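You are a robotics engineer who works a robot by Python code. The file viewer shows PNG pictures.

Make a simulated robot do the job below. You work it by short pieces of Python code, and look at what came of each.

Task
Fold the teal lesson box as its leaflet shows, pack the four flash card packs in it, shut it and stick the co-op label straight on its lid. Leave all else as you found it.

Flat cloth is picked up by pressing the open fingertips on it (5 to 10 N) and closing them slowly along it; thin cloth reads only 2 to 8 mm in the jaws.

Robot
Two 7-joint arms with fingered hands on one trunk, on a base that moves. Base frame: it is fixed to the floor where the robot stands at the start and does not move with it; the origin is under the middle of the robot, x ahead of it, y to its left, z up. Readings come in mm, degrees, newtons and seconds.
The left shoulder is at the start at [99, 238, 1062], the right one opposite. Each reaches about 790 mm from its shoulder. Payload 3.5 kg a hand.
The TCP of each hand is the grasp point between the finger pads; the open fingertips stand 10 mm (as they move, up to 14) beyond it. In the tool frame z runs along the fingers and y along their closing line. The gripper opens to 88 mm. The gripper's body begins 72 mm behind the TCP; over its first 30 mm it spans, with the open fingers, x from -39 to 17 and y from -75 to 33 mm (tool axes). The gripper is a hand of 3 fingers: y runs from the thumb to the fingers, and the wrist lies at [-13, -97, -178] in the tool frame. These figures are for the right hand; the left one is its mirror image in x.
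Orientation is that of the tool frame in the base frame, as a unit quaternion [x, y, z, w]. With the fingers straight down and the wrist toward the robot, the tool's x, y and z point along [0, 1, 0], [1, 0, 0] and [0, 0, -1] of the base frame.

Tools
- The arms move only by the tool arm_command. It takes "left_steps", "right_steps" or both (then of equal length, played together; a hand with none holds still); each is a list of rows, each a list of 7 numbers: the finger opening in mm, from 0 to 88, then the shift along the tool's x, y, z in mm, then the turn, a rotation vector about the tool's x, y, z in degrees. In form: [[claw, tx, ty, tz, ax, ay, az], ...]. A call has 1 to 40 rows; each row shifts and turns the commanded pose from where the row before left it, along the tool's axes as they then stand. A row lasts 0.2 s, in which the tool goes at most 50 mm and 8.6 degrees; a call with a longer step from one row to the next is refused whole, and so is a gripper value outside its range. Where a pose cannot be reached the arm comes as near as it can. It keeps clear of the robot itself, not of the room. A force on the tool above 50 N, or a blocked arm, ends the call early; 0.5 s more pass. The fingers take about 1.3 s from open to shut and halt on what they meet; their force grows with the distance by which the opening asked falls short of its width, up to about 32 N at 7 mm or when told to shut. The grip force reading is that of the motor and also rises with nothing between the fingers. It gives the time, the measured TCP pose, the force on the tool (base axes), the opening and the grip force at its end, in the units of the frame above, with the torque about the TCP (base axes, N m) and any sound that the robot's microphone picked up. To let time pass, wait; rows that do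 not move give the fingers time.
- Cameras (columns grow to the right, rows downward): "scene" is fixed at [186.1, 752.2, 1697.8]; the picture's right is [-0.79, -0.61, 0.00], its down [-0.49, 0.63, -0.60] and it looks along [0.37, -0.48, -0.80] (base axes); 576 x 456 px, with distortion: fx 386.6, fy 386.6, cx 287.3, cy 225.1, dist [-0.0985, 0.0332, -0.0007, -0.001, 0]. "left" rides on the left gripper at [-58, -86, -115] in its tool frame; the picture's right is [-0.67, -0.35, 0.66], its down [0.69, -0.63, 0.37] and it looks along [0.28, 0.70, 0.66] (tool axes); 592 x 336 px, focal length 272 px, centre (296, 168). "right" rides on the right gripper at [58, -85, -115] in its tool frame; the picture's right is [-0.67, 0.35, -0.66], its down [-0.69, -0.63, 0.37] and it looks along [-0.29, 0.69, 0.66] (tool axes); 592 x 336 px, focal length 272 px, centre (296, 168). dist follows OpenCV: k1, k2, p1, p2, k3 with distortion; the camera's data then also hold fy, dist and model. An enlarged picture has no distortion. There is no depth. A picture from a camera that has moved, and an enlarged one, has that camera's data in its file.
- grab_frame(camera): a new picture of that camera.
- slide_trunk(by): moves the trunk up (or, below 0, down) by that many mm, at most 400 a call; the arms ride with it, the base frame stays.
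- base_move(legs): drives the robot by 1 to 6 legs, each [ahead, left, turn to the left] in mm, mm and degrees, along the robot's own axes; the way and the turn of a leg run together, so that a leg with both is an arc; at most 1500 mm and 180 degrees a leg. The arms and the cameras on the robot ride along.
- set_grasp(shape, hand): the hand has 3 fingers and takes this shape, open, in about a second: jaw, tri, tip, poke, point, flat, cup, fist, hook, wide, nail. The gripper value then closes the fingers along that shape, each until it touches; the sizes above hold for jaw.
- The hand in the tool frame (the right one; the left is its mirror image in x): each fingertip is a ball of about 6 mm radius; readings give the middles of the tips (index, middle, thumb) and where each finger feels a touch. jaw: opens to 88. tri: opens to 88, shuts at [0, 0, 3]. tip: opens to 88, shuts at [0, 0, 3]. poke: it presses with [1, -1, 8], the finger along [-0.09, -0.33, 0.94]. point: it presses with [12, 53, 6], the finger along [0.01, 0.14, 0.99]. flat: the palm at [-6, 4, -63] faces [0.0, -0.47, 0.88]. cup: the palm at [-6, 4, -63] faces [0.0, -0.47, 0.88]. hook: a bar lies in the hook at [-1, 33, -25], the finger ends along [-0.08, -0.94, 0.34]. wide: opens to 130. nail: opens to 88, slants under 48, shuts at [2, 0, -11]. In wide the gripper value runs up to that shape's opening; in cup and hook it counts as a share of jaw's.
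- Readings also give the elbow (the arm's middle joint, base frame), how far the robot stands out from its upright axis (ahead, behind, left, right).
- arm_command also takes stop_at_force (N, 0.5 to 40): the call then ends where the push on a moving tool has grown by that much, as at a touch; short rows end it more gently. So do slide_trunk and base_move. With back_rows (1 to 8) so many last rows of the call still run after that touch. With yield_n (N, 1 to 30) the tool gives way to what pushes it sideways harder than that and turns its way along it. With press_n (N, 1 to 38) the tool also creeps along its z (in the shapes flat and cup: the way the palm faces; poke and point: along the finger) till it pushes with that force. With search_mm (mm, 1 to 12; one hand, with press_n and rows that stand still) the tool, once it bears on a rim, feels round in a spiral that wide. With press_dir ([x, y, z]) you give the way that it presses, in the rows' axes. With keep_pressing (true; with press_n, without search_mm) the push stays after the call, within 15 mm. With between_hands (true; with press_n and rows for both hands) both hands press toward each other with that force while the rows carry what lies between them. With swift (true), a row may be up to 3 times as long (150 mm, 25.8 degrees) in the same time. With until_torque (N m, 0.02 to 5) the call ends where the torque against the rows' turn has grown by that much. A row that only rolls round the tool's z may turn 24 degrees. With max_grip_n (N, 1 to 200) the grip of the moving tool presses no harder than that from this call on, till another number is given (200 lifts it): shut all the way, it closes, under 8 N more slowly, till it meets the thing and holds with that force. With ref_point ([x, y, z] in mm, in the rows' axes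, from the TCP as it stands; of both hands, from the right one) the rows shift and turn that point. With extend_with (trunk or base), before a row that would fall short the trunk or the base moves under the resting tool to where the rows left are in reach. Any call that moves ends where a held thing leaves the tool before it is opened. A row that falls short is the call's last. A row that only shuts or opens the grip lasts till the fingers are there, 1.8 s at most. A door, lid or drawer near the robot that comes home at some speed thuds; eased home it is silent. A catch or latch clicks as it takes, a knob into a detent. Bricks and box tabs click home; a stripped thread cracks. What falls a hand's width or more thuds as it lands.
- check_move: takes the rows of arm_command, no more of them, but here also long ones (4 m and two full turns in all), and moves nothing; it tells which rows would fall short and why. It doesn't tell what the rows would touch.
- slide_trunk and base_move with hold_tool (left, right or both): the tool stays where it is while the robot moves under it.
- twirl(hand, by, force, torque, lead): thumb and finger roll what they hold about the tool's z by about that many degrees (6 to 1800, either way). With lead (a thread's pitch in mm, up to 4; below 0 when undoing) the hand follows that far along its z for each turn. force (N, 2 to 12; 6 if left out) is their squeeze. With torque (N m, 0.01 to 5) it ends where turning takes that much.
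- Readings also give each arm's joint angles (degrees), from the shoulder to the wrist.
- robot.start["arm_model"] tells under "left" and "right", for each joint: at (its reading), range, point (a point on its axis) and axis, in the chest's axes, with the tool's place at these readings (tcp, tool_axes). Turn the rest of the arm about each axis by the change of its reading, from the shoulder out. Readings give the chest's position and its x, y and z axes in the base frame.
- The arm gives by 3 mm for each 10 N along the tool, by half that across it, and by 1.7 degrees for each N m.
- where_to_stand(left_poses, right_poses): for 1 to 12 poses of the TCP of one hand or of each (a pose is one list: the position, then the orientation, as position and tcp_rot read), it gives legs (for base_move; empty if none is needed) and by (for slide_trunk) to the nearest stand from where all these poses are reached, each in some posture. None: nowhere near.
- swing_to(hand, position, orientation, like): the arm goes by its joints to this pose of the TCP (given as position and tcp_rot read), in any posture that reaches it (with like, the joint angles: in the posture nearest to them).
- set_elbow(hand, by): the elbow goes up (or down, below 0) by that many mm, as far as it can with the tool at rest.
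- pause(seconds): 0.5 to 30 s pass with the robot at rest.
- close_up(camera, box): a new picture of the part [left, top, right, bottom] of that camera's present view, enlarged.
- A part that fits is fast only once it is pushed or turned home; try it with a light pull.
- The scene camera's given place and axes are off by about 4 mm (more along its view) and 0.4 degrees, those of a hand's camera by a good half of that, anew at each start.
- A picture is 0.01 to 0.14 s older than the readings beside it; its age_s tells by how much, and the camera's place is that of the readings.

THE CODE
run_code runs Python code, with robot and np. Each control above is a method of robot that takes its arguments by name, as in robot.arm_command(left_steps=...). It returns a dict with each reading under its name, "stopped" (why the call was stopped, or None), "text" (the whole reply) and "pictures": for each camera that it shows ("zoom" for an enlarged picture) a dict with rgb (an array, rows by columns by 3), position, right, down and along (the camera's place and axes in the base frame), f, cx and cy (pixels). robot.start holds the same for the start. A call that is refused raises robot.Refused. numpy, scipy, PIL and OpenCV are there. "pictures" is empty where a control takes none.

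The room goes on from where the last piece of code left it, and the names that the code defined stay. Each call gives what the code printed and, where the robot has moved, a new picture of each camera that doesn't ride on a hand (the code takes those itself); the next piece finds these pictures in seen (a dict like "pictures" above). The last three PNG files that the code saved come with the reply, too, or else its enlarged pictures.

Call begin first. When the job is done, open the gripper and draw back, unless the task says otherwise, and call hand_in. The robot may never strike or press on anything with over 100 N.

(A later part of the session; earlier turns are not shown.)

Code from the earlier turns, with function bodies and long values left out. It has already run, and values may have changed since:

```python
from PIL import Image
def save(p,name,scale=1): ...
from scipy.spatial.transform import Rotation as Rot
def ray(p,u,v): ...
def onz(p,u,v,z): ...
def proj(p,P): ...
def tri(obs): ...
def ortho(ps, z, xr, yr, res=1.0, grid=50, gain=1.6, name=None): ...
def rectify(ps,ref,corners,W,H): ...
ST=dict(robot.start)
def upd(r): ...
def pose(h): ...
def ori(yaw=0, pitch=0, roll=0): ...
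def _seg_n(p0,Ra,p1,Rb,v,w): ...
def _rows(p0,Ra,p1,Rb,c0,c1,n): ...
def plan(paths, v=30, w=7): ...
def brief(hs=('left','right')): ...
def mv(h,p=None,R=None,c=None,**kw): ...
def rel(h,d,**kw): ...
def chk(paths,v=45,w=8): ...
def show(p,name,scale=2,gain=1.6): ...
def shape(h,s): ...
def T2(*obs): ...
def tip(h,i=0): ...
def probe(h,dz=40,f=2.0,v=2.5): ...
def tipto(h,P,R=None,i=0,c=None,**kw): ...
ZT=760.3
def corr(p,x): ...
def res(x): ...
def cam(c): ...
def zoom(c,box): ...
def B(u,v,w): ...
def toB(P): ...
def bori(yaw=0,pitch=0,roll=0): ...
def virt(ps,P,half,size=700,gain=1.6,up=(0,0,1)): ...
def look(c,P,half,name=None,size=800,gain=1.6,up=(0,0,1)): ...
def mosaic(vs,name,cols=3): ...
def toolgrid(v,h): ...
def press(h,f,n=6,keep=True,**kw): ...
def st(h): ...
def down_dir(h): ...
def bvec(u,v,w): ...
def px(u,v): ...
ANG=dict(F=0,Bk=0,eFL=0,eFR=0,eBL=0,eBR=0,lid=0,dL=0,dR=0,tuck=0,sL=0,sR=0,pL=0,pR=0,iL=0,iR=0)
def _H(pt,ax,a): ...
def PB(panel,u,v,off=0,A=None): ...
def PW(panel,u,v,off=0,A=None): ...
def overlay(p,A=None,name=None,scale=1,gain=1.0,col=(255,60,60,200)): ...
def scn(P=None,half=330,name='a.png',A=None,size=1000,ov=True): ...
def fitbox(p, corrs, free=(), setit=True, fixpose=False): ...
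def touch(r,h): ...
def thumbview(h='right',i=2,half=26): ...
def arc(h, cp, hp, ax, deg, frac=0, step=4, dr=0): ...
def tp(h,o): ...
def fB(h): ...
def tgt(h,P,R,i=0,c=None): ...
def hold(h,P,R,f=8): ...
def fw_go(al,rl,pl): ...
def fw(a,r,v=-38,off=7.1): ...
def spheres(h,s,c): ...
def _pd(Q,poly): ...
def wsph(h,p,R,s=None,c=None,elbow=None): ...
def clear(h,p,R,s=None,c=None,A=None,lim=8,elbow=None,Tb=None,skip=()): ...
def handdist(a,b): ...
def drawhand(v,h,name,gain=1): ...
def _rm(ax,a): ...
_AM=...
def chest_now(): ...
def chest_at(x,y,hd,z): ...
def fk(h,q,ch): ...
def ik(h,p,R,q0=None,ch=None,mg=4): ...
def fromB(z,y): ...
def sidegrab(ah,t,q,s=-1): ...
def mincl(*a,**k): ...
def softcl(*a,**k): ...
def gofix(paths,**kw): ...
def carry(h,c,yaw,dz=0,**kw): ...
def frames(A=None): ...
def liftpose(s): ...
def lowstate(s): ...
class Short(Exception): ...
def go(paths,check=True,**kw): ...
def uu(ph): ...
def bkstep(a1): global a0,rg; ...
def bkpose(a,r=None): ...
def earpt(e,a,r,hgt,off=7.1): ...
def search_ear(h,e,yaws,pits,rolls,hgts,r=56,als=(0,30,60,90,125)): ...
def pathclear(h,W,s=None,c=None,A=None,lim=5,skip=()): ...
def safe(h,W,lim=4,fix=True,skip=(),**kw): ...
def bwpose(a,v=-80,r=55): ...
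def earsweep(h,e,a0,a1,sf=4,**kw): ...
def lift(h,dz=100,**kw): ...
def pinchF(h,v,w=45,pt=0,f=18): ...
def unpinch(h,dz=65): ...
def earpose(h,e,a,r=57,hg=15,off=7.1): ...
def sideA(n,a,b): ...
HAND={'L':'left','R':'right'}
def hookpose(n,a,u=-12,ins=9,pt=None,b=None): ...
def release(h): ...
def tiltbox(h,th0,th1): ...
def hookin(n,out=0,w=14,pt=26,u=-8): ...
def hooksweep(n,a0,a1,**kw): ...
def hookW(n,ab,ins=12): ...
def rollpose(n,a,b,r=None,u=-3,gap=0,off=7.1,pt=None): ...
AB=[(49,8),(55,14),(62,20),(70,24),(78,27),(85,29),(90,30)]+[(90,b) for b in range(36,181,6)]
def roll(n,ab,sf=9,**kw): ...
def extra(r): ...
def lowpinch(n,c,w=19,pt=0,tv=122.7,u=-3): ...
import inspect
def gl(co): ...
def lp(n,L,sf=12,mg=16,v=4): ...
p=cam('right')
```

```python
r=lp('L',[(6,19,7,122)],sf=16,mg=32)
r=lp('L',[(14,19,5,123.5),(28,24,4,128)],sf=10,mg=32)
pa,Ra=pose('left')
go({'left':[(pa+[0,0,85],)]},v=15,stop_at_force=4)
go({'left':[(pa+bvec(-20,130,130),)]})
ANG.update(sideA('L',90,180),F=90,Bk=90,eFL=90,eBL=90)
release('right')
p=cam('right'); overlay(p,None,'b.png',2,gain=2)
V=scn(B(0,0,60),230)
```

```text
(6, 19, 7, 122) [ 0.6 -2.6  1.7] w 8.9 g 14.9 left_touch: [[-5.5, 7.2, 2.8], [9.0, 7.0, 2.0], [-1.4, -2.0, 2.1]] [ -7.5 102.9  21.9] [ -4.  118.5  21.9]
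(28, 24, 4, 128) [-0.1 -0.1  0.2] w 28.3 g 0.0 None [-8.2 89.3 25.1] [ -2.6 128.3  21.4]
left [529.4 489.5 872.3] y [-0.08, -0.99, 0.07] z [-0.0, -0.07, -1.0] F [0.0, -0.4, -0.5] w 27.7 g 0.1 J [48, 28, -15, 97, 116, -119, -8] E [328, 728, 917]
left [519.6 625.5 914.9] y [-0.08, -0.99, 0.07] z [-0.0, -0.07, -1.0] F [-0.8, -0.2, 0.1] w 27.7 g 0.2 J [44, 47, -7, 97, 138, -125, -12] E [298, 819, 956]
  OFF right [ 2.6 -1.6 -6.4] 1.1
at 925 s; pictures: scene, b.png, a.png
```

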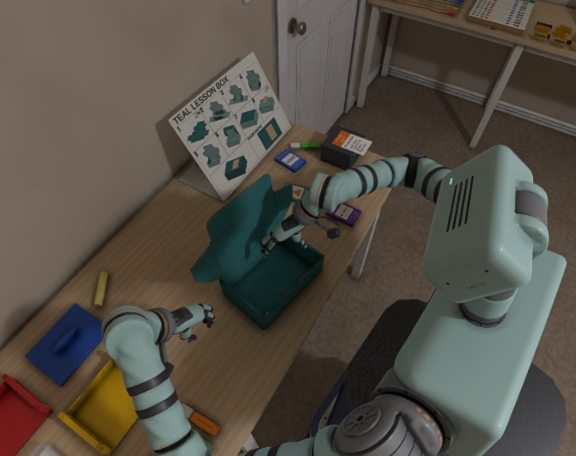

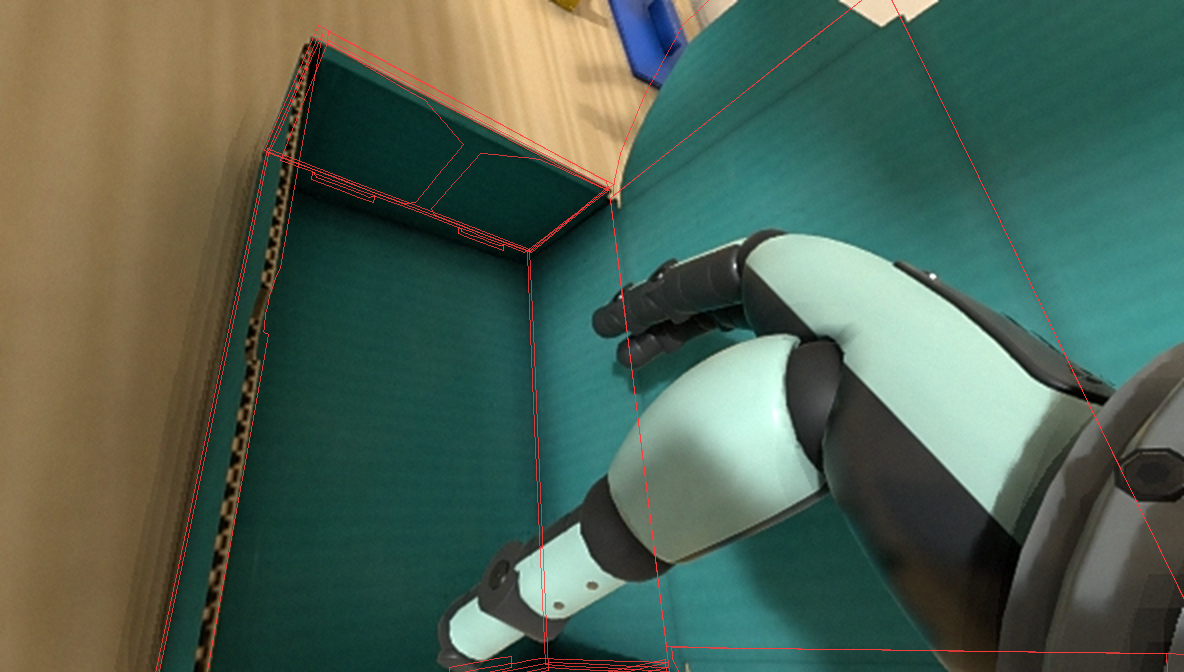

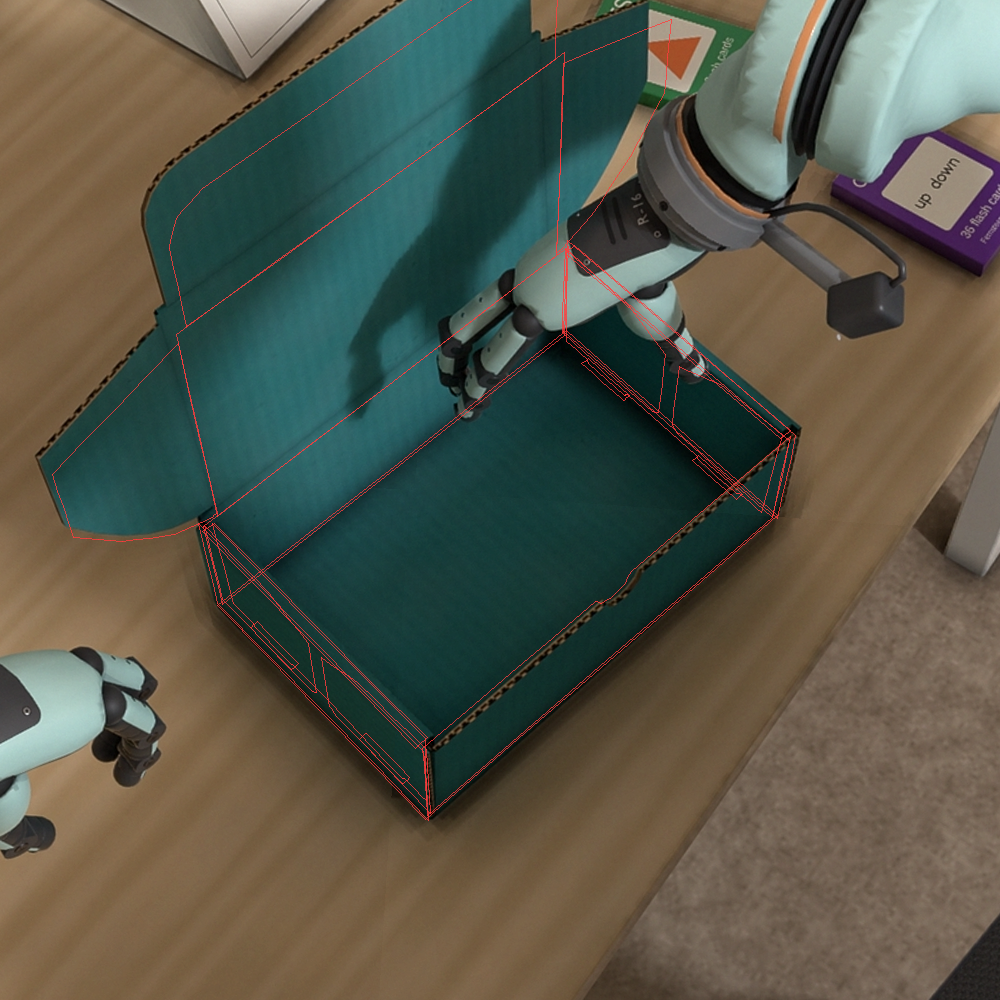

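```python
ANG.update(F=87,Bk=86)
v1=look('right',B(0,109,5),75,name='b.png',size=900,gain=3)
v2=look('scene',B(0,-109,15),90,name='c.png',size=900,gain=2.5)
v3=look('left',B(0,115,35),110,name='a.png',size=900,gain=2)
```

```text
at 925 s; pictures: b.png, c.png, a.png
```

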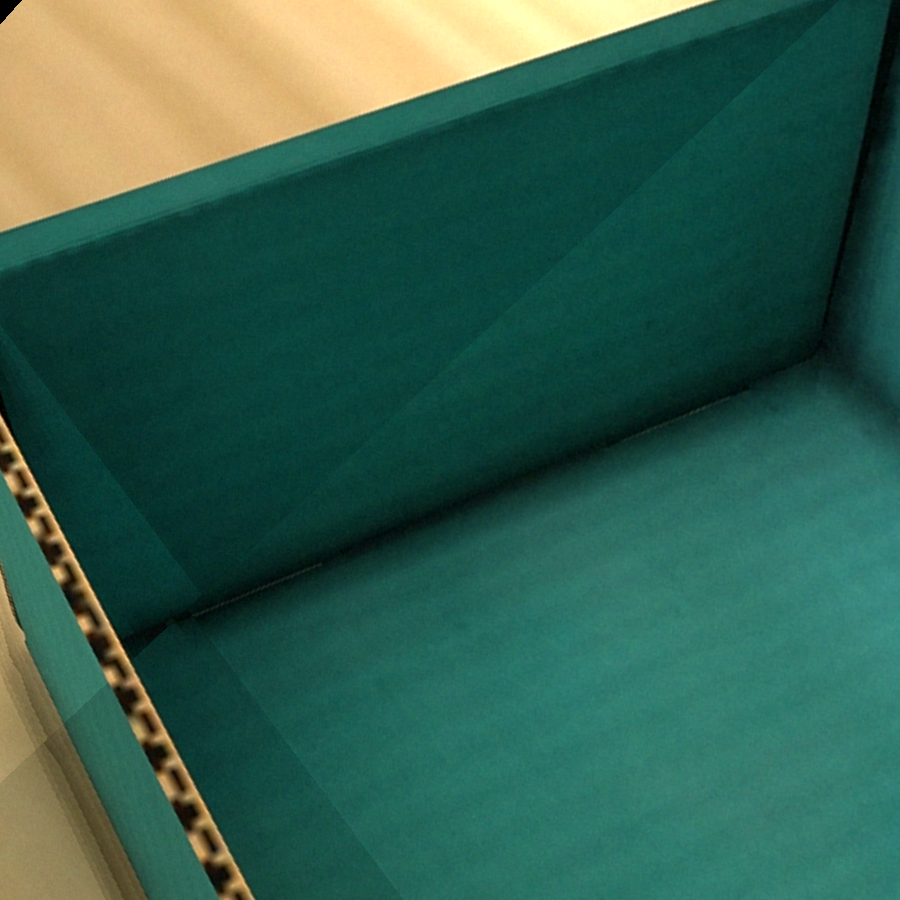

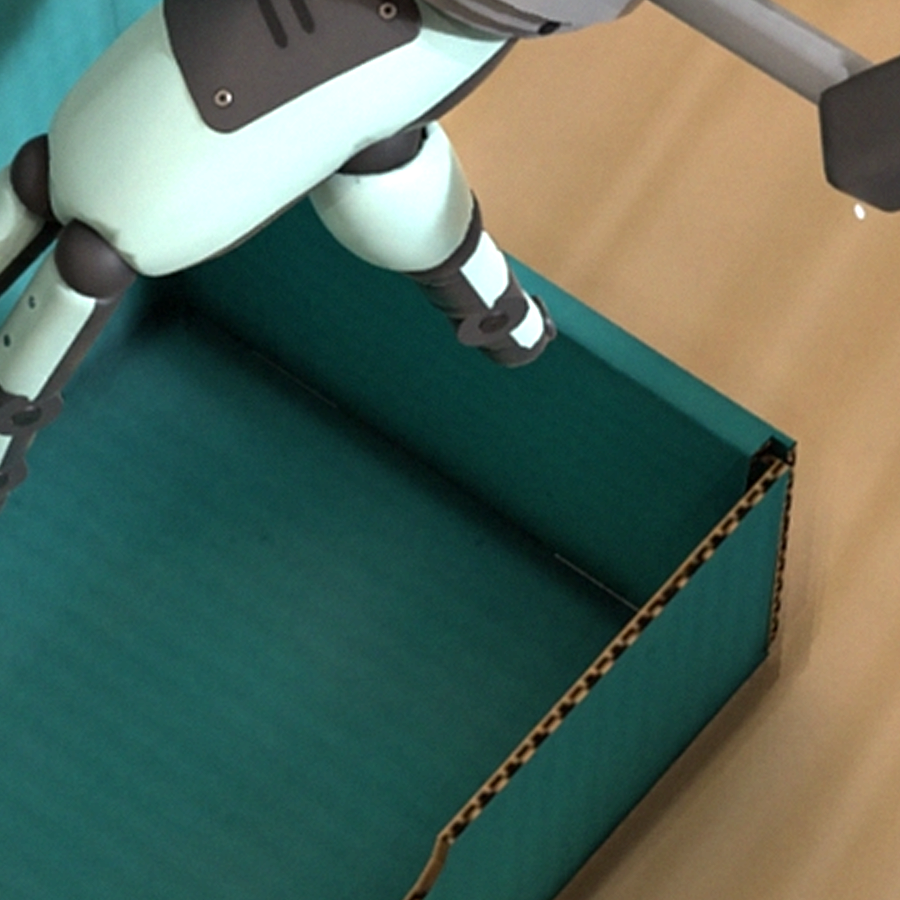

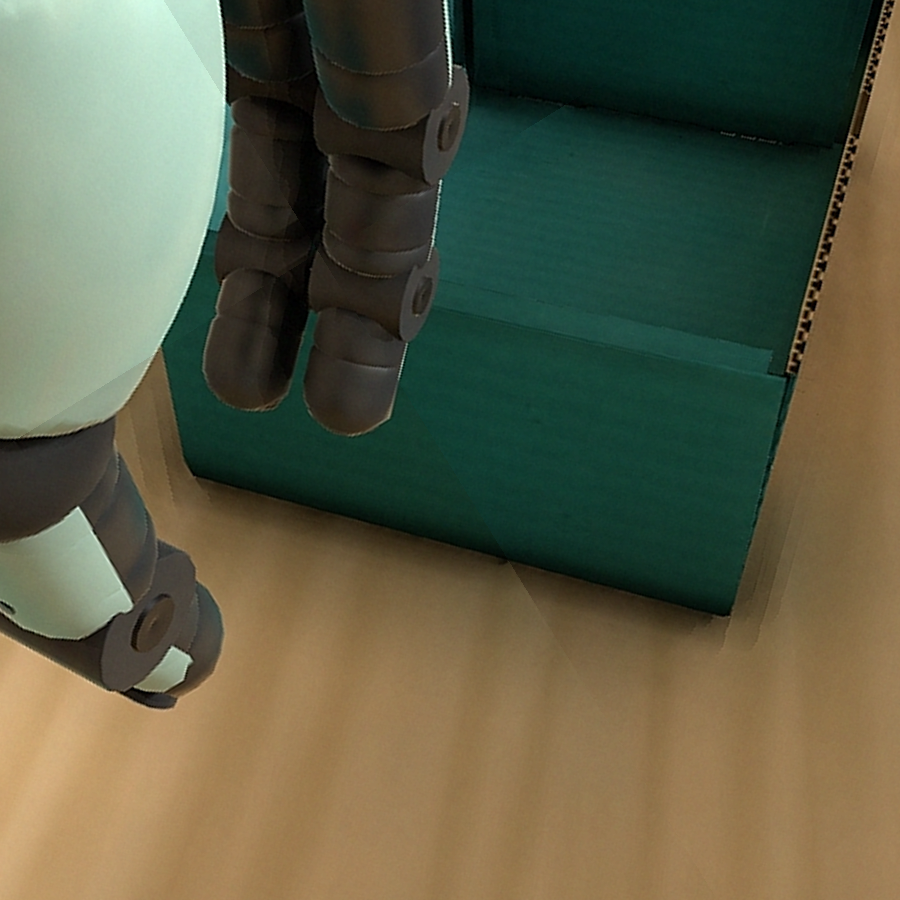

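```python
r=robot.pause(seconds=0.5); print(r['text'])
```

```text
time_s: 925.4
left_position: [520.7, 624.3, 914.2]
left_tcp_rot: [0.999, -0.041, 0.0, 0.036]
left_force: [0.3, 0.8, -0.1]
left_mean force: [0.17, 0.28, 0.2]
left_moment: [-0.01, 0.0, 0.01]
left_gripper_width: 27.7
left_grasp_force: 0.0
left_shape: jaw
left_fingertips: [[-5.5, 18.4, 2.2], [8.9, 19.4, 4.0], [0.2, -20.8, 3.2]]
left_joint angles: [44.5, 47.1, -6.9, 97.3, 137.8, -125.0, -11.3]
left_elbow: [298.0, 818.8, 956.3]
right_position: [514.7, 340.4, 884.6]
right_tcp_rot: [0.332, 0.943, 0.0, -0.002]
right_force: [-0.6, -0.4, 0.5]
right_mean force: [0.18, 0.24, 0.65]
right_moment: [-0.01, -0.01, 0.0]
right_gripper_width: 83.5
right_grasp_force: 0.1
right_shape: jaw
right_fingertips: [[5.2, 50.1, 1.5], [-8.7, 49.2, 3.4], [0.3, -50.2, 1.3]]
right_joint angles: [60.6, 45.8, -46.0, 117.4, 82.0, -85.6, 47.5]
right_elbow: [356.2, -1.5, 992.5]
trunk travel left (down, up): [-190.0, 264.0]
robot x, y, heading: [43.1, 390.4, 0.5]
stands out: [552.0, 262.0, 505.0, 463.0]
chest position: [69.5, 390.5, 1112.1]
chest axes: [[0.9823, 0.0042, -0.1872], [-0.0044, 1.0, -0.0005], [0.1872, 0.0013, 0.9823]]
at 925 s; pictures: scene
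```

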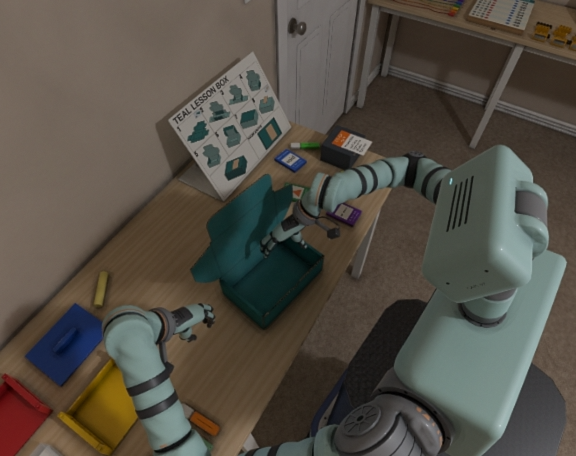

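```python
pa,Ra=pose('right')
safe('right',[(pa+[-25,0,50],),(np.array([480,200,935]),ori(40,-5)),(np.array([570,150,925]),ori(0,-15))])
p1=cam('right'); Image.fromarray(p1['rgb']).resize((1184,672)).save('b.png')
Vs=look('scene',[650,60,775],220,name='c.png',size=1000)
ortho([Vs],775,(430,860),(-160,320),0.45,name='a.png',gain=1)
```

```text
right [570.  149.6 923.8] y [0.97, -0.0, -0.25] z [-0.25, 0.0, -0.97] F [0.1, -0.5, -0.1] w 83.5 g 0.1 J [68, 68, -47, 108, 100, -102, 84] E [324, -72, 1084]
at 930 s; pictures: scene, b.png, c.png, a.png
```

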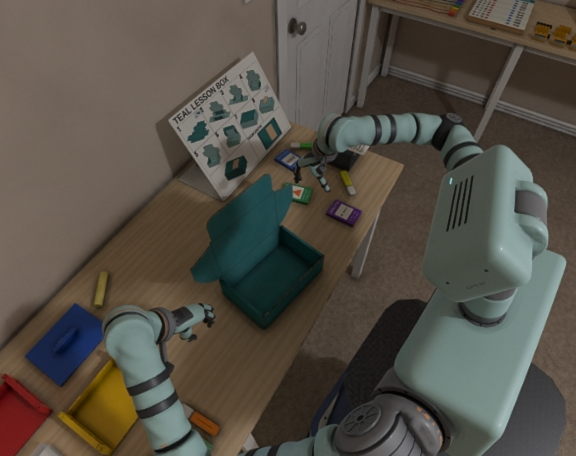

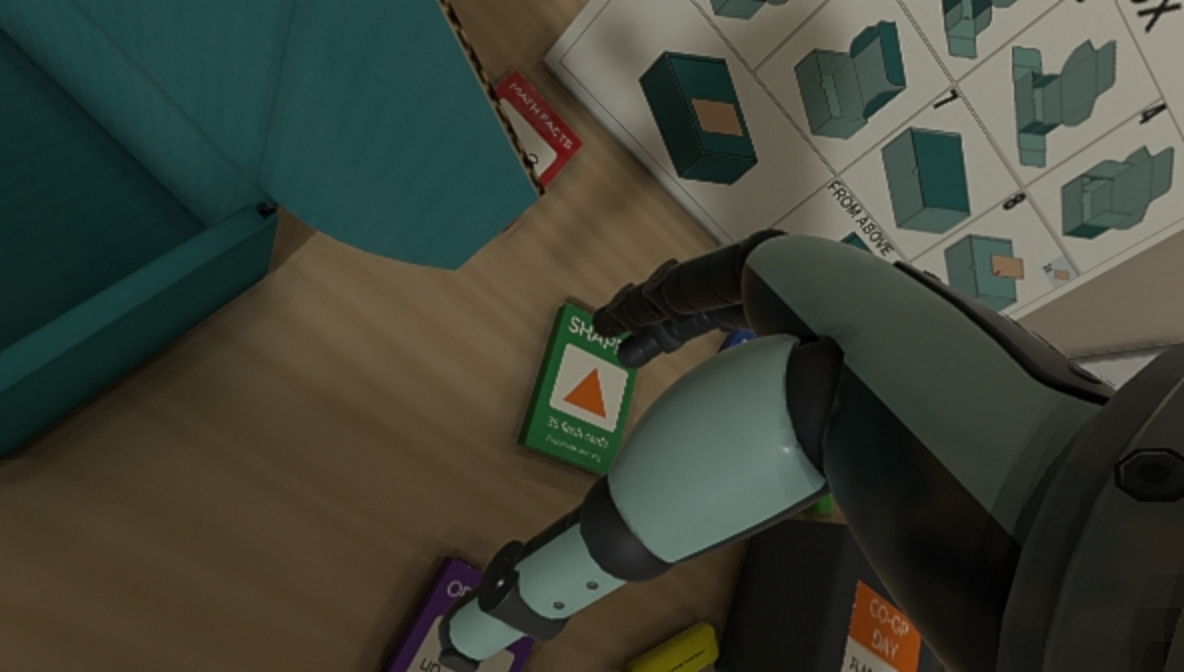

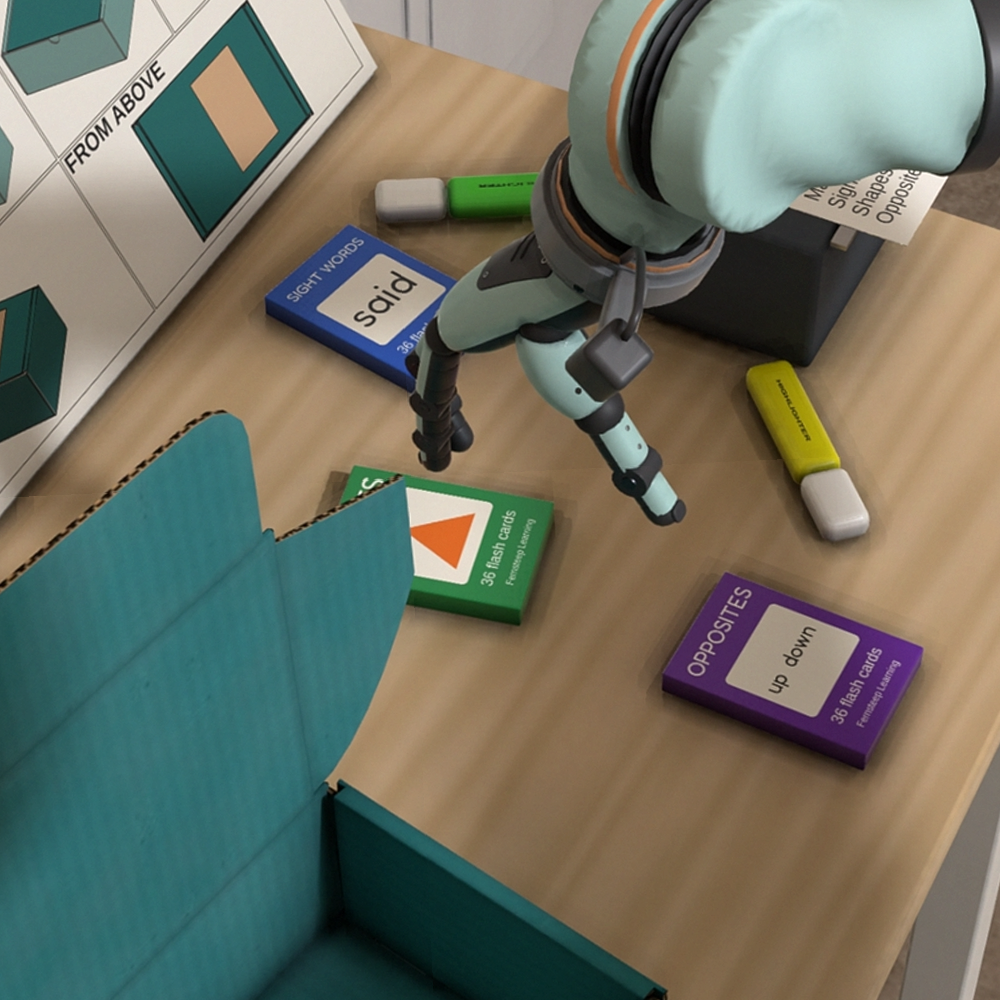

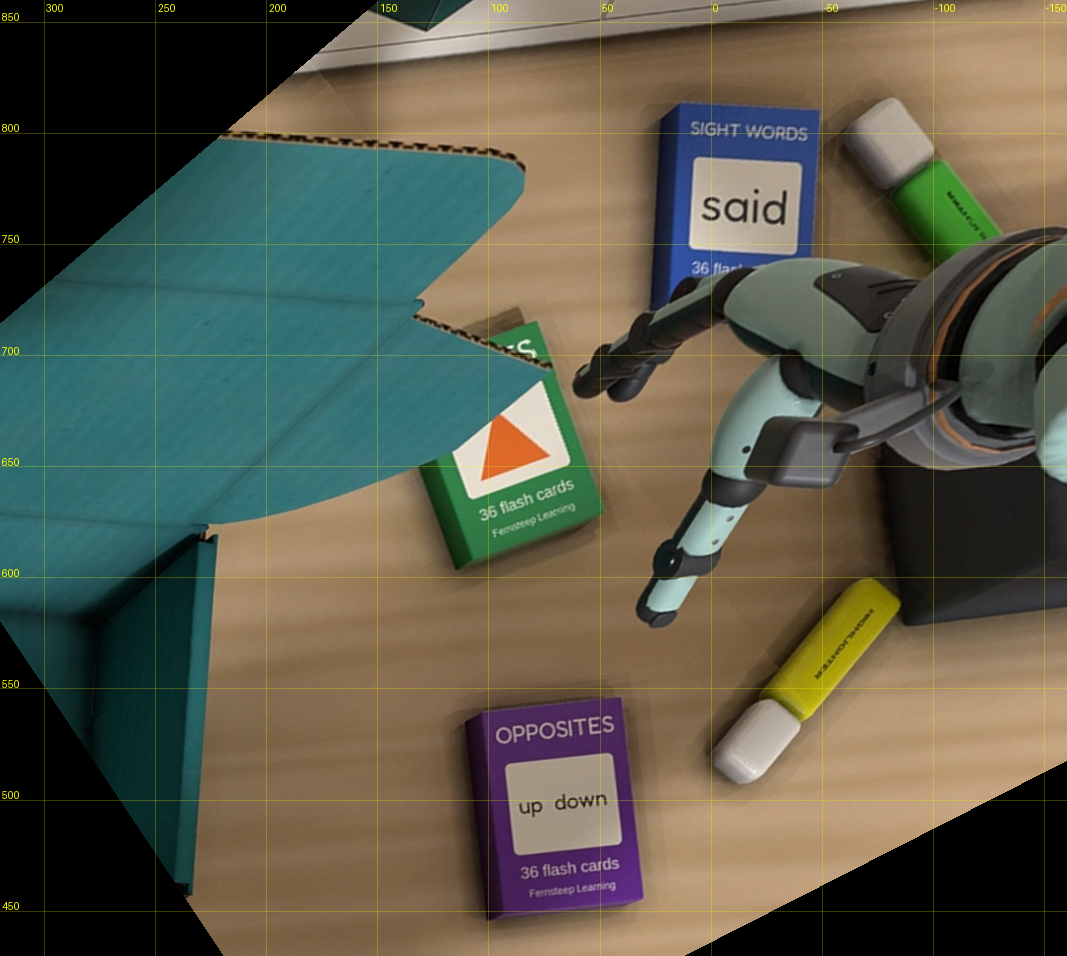

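```python
def pq(p,R): return [float(x) for x in list(p)+list(R.as_quat())]
PS=[pq([497,67,771],ori(96)),pq([661,93,771],ori(109)),pq([766,-15,771],ori(87)),pq([753,225,771],ori(90)),pq(B(10,45,13),bori(90)),pq(B(10,-45,13),bori(90)),pq(B(0,45,120),bori(90))]
print(robot.where_to_stand(right_poses=PS)['text'])
print(_AM['right']['rg'])
for bx,by,hd,z in [(130,270,0,1112),(150,250,0,1112),(130,270,0,1067),(150,250,-10,1100),(170,240,0,1140)]:
    ch=chest_at(bx,by,hd,z);o=[]
    for q in PS:
        J,e,E=ik('right',np.array(q[:3]),Rot.from_quat(q[3:]),q0=[50,40,-40,90,70,-80,30],ch=ch);o.append((round(e,1),J.round().astype(int).tolist(),E.round().astype(int).tolist()))
    print(bx,by,hd,z);[print('   ',x) for x in o]
```

```text
legs: [[150.0, -150.0, 0.0]]
by: -100.0
[[ -66.  170.]
 [ -23.  147.]
 [-147.  147.]
 [   2.  144.]
 [-164.  164.]
 [-164.  164.]
 [-172.  172.]]
130 270 0 1112
    (0.0, [23, 55, -23, 116, 112, -90, -30], [290, -200, 931])
    (0.0, [53, 33, -25, 67, 119, -115, -46], [431, -81, 937])
    (8.1, [75, 32, -31, 11, 120, -99, -73], [496, -39, 1032])
    (0.1, [74, 12, -23, 29, 97, -90, -51], [491, 55, 995])
    (0.0, [59, 7, -55, 85, 74, -77, 9], [438, 64, 913])
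    (0.0, [52, 22, -53, 102, 79, -80, 9], [425, -22, 904])
    (0.0, [70, 10, -52, 95, 85, -89, 25], [476, 64, 966])
150 250 0 1112
    (0.0, [23, 56, -27, 121, 108, -86, -27], [309, -222, 933])
    (0.0, [50, 34, -27, 75, 119, -111, -42], [441, -108, 929])
    (0.1, [64, 32, -14, 34, 107, -106, -58], [490, -83, 986])
    (0.0, [69, 13, -27, 42, 97, -90, -43], [500, 21, 970])
    (0.0, [59, 5, -57, 85, 71, -77, 12], [454, 59, 912])
    (0.0, [53, 20, -56, 103, 75, -80, 13], [444, -28, 900])
    (0.0, [71, 7, -53, 96, 83, -90, 28], [492, 62, 965])
130 270 0 1067
    (0.0, [25, 60, -18, 125, 117, -92, -22], [306, -216, 905])
    (0.0, [55, 40, -26, 79, 127, -116, -36], [445, -109, 904])
    (0.0, [68, 37, -13, 39, 113, -114, -50], [488, -82, 952])
    (0.0, [72, 19, -26, 52, 102, -97, -34], [502, 15, 930])
    (0.0, [65, 10, -54, 94, 77, -85, 19], [469, 61, 880])
    (0.0, [59, 25, -52, 110, 82, -86, 19], [458, -26, 873])
    (0.0, [79, 13, -51, 101, 91, -94, 34], [509, 66, 947])
150 250 -10 1100
    (0.0, [38, 47, -36, 115, 110, -93, -24], [301, -210, 910])
    (0.0, [62, 21, -30, 62, 117, -116, -44], [431, -83, 932])
    (12.5, [82, 21, -40, 11, 123, -96, -71], [484, -54, 1027])
    (8.6, [88, -1, -50, 11, 120, -80, -61], [483, 66, 1027])
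    (0.0, [64, -7, -58, 76, 74, -78, 5], [423, 70, 914])
    (0.0, [59, 9, -57, 95, 79, -82, 8], [417, -17, 896])
    (0.0, [76, -4, -53, 86, 85, -90, 21], [458, 69, 965])
170 240 0 1140
    (0.0, [20, 54, -32, 120, 102, -81, -29], [313, -228, 954])
    (0.0, [46, 31, -29, 74, 115, -108, -45], [442, -111, 945])
    (0.1, [59, 30, -15, 36, 106, -102, -60], [491, -91, 997])
    (0.0, [65, 11, -28, 40, 95, -86, -46], [503, 19, 988])
    (0.0, [55, 2, -60, 82, 67, -73, 10], [453, 57, 931])
    (0.0, [48, 17, -59, 100, 71, -76, 11], [443, -31, 918])
    (0.0, [66, 5, -56, 94, 78, -87, 26], [490, 58, 977])
at 930 s; pictures: scene
```

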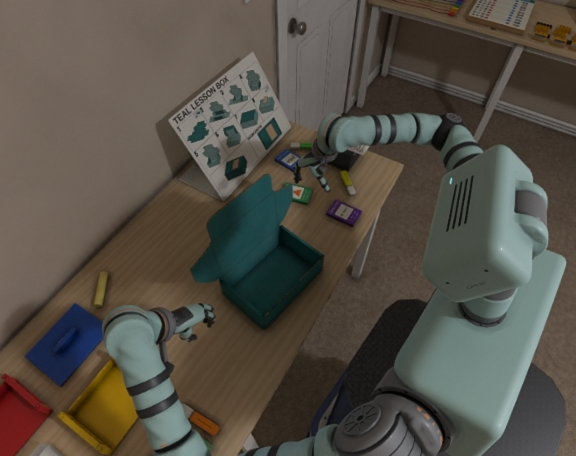

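```python
S=cam('scene'); print(onz(S,[357,275],0), onz(S,[372,222],720))
safe('right',[(np.array([560,100,900]),ori(85,-5))])
mv('left',np.array([470,680,930]),quiet=True)
r=upd(robot.base_move(legs=[[110,-141,-0.5]],hold_tool='both')); print(r['stopped'],ST['robot x, y, heading'],ST['chest position']); brief(('left','right'))
p1=cam('right'); Image.fromarray(p1['rgb']).resize((1184,672)).save('b.png')
```

```text
Traceback (most recent call last):
  File "code124", line 1, in <module>
    S=cam('scene'); print(onz(S,[357,275],0), onz(S,[372,222],720))
                          ~~~^^^^^^^^^^^^^^^
TypeError: onz() missing 1 required positional argument: 'z'
at 930 s; pictures: none, as the robot has not moved
```

```python
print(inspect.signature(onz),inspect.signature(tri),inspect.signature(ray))
S=cam('scene'); print(onz(S,357,275,0), onz(S,372,222,720))
safe('right',[(np.array([560,100,900]),ori(85,-5))])
mv('left',np.array([470,680,930]),quiet=True)
r=upd(robot.base_move(legs=[[110,-141,-0.5]],hold_tool='both')); print(r['stopped'],ST['robot x, y, heading'],ST['chest position']); brief(('left','right'))
p1=cam('right'); Image.fromarray(p1['rgb']).resize((1184,672)).save('b.png')
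```

```text
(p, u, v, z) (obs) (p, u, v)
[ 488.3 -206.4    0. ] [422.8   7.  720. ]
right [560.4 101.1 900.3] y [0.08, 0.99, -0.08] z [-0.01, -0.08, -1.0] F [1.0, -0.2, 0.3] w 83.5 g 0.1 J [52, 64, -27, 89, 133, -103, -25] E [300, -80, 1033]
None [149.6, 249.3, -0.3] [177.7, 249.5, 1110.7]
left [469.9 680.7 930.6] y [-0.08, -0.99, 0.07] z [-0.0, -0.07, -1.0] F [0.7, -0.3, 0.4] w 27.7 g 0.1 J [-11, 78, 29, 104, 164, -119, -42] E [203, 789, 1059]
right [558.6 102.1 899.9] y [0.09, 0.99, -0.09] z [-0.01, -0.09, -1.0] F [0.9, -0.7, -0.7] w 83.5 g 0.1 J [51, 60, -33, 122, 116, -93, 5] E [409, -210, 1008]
at 938 s; pictures: scene, b.png
```

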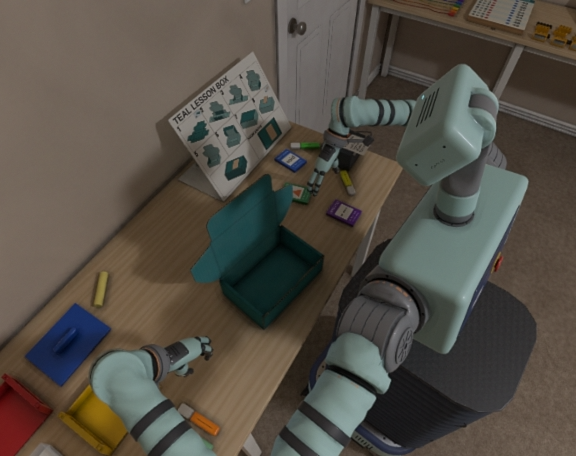

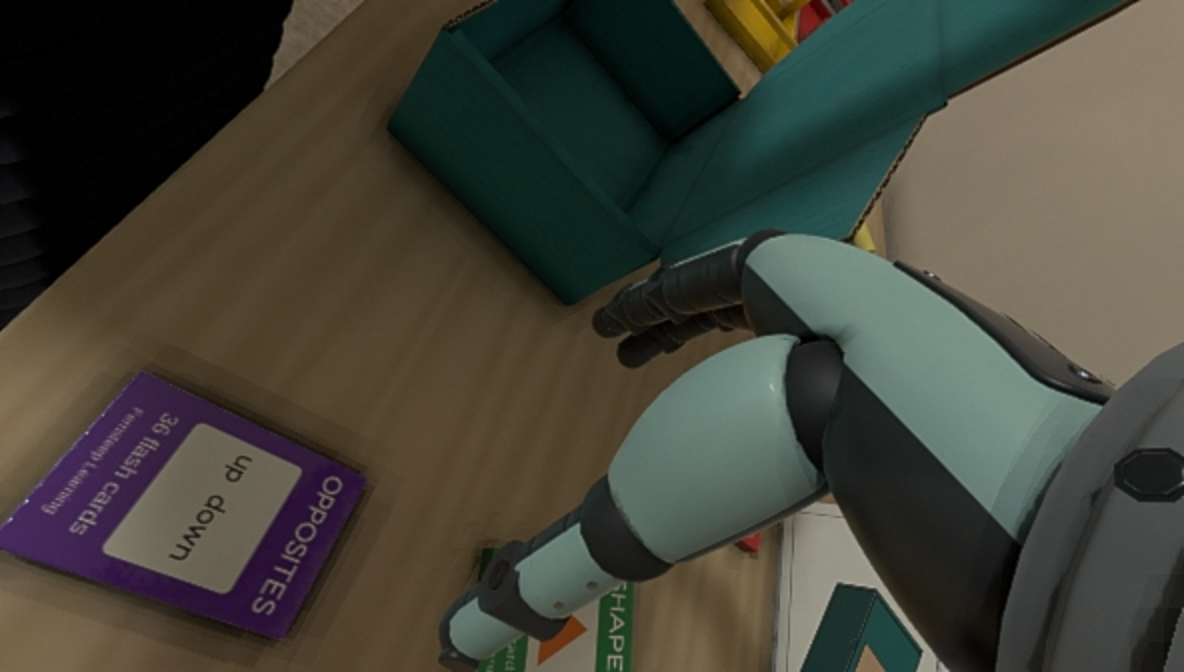

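```python
Vs=look('scene',[497,67,770],70,name='a.png',size=900)
Vr=look('right',[497,67,770],75,name='b.png',size=900,gain=2.2)
```

```text
at 938 s; pictures: a.png, b.png
```

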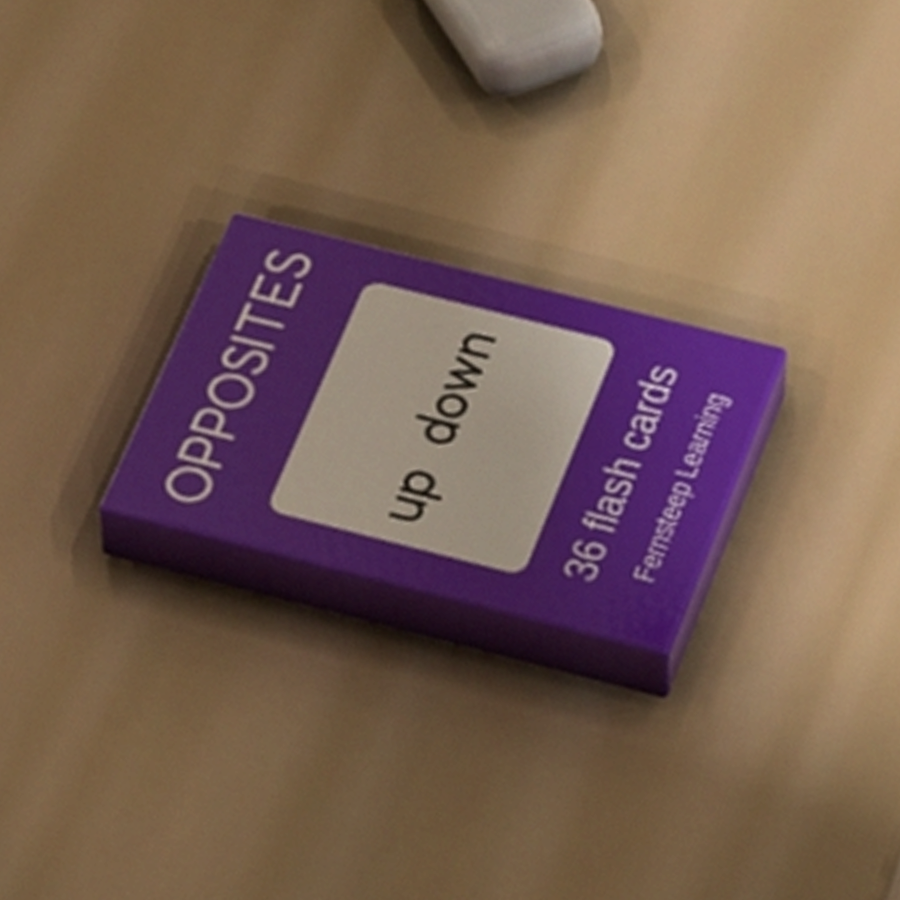

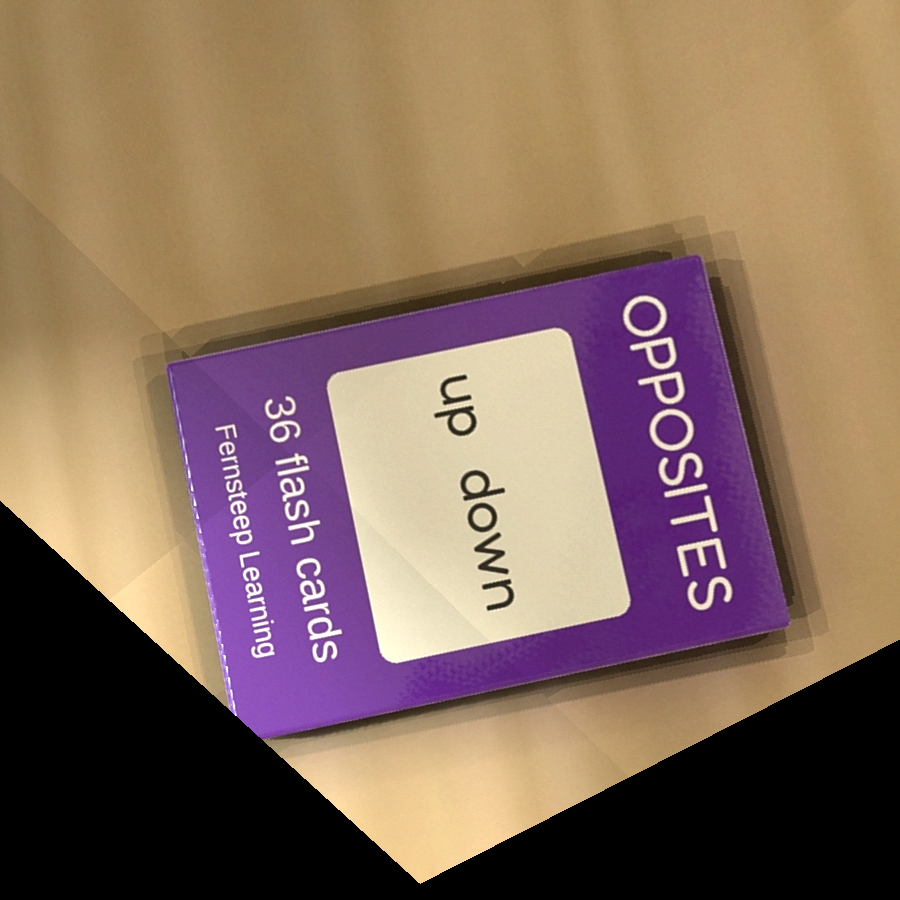

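```python
for s_,r_ in [((100,510),(700,255)),((234,214),(790,625)),((670,654),(167,364))]:
    print(tri([(Vs,*s_),(Vr,*r_)]))
for z in (771.3,772.3):
    print([onz(Vs,*q,z) for q in [(100,510),(234,214),(786,349),(670,654)]])
    print([onz(Vr,*q,z) for q in [(700,255),(790,625),(167,364)]])
print(onz(Vs,104,553,ZT),onz(Vs,667,696,ZT))
```

```text
(array([543.1,  97.3, 765.9]), [0.2, 0.2])
(array([550.7,  32.8, 764.5]), [0.2, 0.2])
(array([450.7,  87. , 766.5]), [0.3, 0.3])
[array([540.9, 101.1, 771.3]), array([547.9,  38. , 771.3]), array([456.9,  27.6, 771.3]), array([449.6,  90.6, 771.3])]
[array([542.2,  95.9, 771.3]), array([549.4,  32.8, 771.3]), array([451.3,  85.8, 771.3])]
[array([540.5, 101.8, 772.3]), array([547.5,  38.8, 772.3]), array([456.6,  28.4, 772.3]), array([449.3,  91.3, 772.3])]
[array([542. ,  95.6, 772.3]), array([549.2,  32.8, 772.3]), array([451.5,  85.6, 772.3])]
[540.8 100.8 760.3] [450.   90.4 760.3]
at 938 s; pictures: none, as the robot has not moved
```

```python
V=scn(B(0,0,80),230,name='c.png')
def prepick(xy,yaw,h='right',c=84):
    Rk=ori(yaw+90);P=np.array([xy[0],xy[1],ZT])
    safe(h,[(P+[0,0,60],Rk,c)])
    return P,Rk
Pk,Rk=prepick((497.5,62),6.5)
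gofix({'right':[(Pk+[0,0,26],Rk)]},v=15)
Vs=look('scene',Pk+[0,0,15],90,name='a.png',size=900)
p1=cam('right'); show1=Image.fromarray(p1['rgb']).resize((1184,672)).save('b.png')
print([tip('right',i) for i in range(3)])
```

```text
right [496.8  60.9 822. ] y [-0.12, 0.99, -0.0] z [0.0, -0.0, -1.0] F [0.7, 0.7, 0.8] w 80.4 g 0.1 J [27, 62, -25, 126, 116, -88, -22] E [321, -241, 965]
right [497.8  60.7 786.2] y [-0.11, 0.99, 0.0] z [-0.0, -0.0, -1.0] F [-0.6, 0.1, 0.0] w 80.4 g 0.0 J [24, 58, -27, 122, 111, -86, -26] E [313, -232, 945]
[array([487.9, 106.2, 783.1]), array([501.3, 109.5, 783.4]), array([503.8,  11.3, 785.3])]
at 942 s; pictures: scene, c.png, a.png, b.png
```

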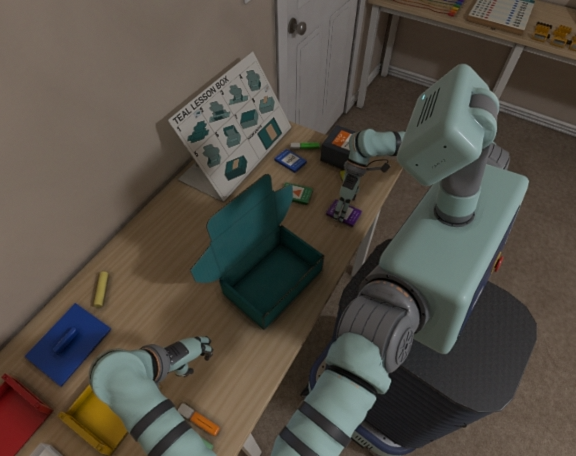

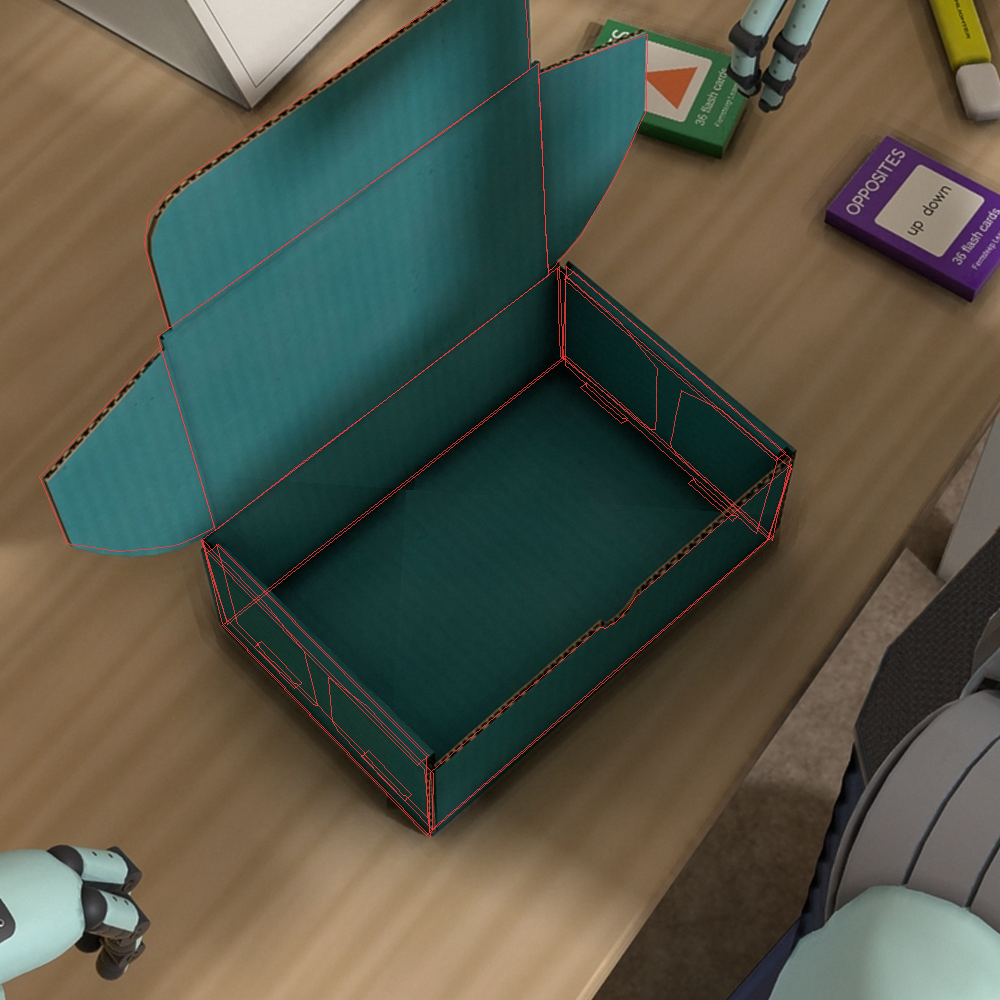

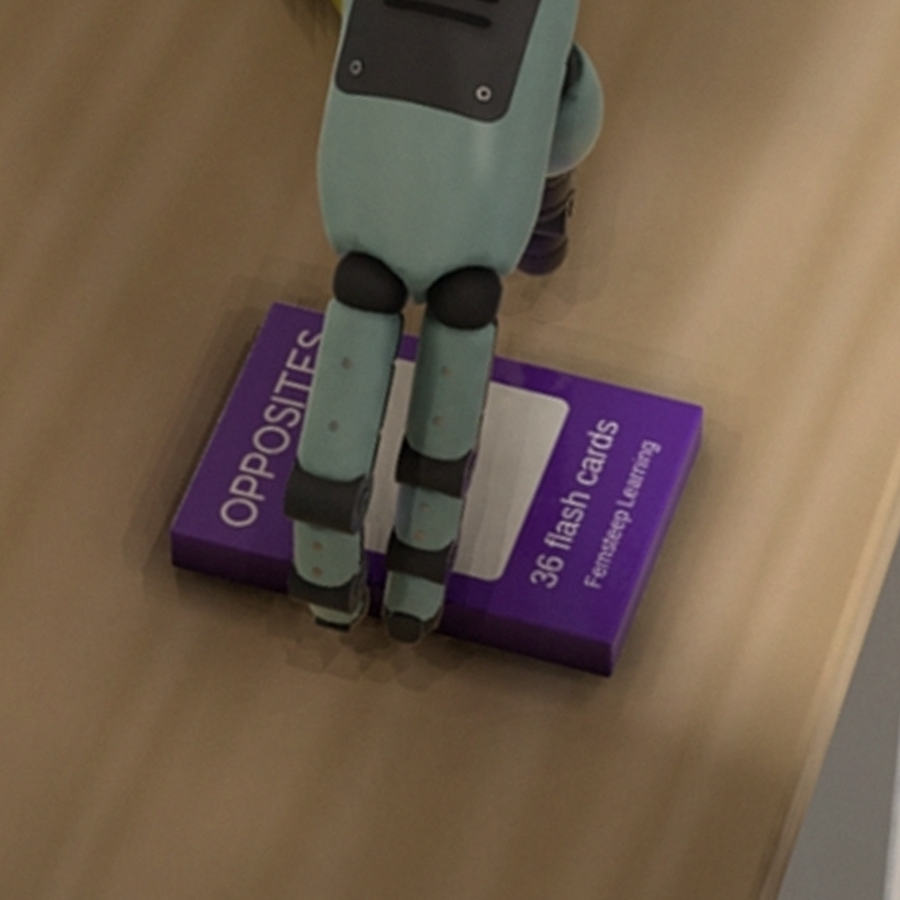

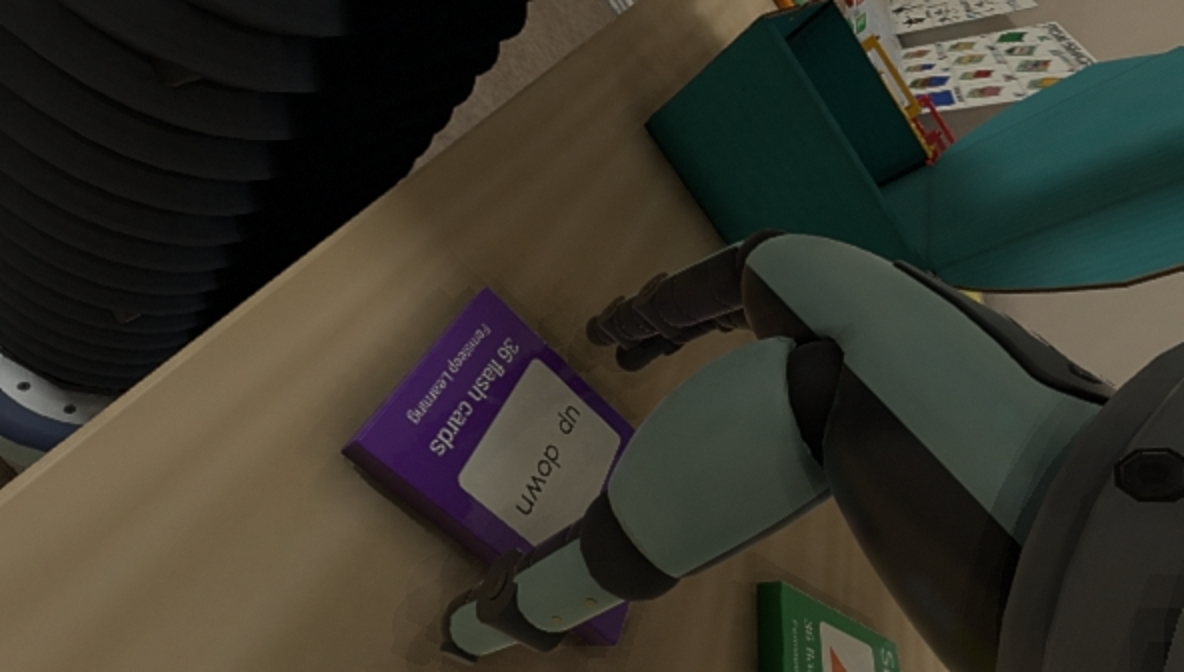

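```python
def pick(P,Rk,h='right',z=10.8):
    r=go({h:[(P+[0,0,z],Rk)]},v=4,stop_at_force=3,quiet=True); print('down',r['stopped'],pose(h)[0],fB(h))
    r=mv(h,c=72,quiet=True,hold=1,max_grip_n=12)
    r=mv(h,c=52,quiet=True,hold=3,max_grip_n=12); print(touch(r,h),ST[h+'_gripper_width'],ST[h+'_grasp_force'],fB(h),[round(tip(h,i)[2]-ZT,1) for i in range(3)])
    global GZ; GZ=pose(h)[0][2]-ZT
    r=rel(h,[0,0,30],v=8,quiet=True); r=upd(robot.pause(seconds=1)); print('lifted',ST[h+'_mean force'],touch(r,h),ST[h+'_gripper_width'],ST[h+'_grasp_force'],GZ)
pick(Pk,Rk)
Vs=look('scene',Pk+[0,0,35],90,name='a.png',size=800)
p1=cam('right'); Image.fromarray(p1['rgb']).resize((1184,672)).save('b.png')
```

```text
down None [498.4  63.3 771.5] [-0.5  1.  -0.1]
right_touch: [[6.1, 35.0, 4.2], [-9.0, 33.6, 2.8], [-0.3, -31.3, 2.9]] 60.5 12.1 [-0.   0.1  0.1] [np.float64(7.7), np.float64(8.5), np.float64(8.0)]
lifted [-0.3, -0.11, -0.49] right_touch: [[5.0, 34.7, 3.7], [-8.5, 33.0, 3.6], [-0.1, -29.9, 2.4]] 60.5 12.1 11.300000000000068
at 948 s; pictures: scene, a.png, b.png
```

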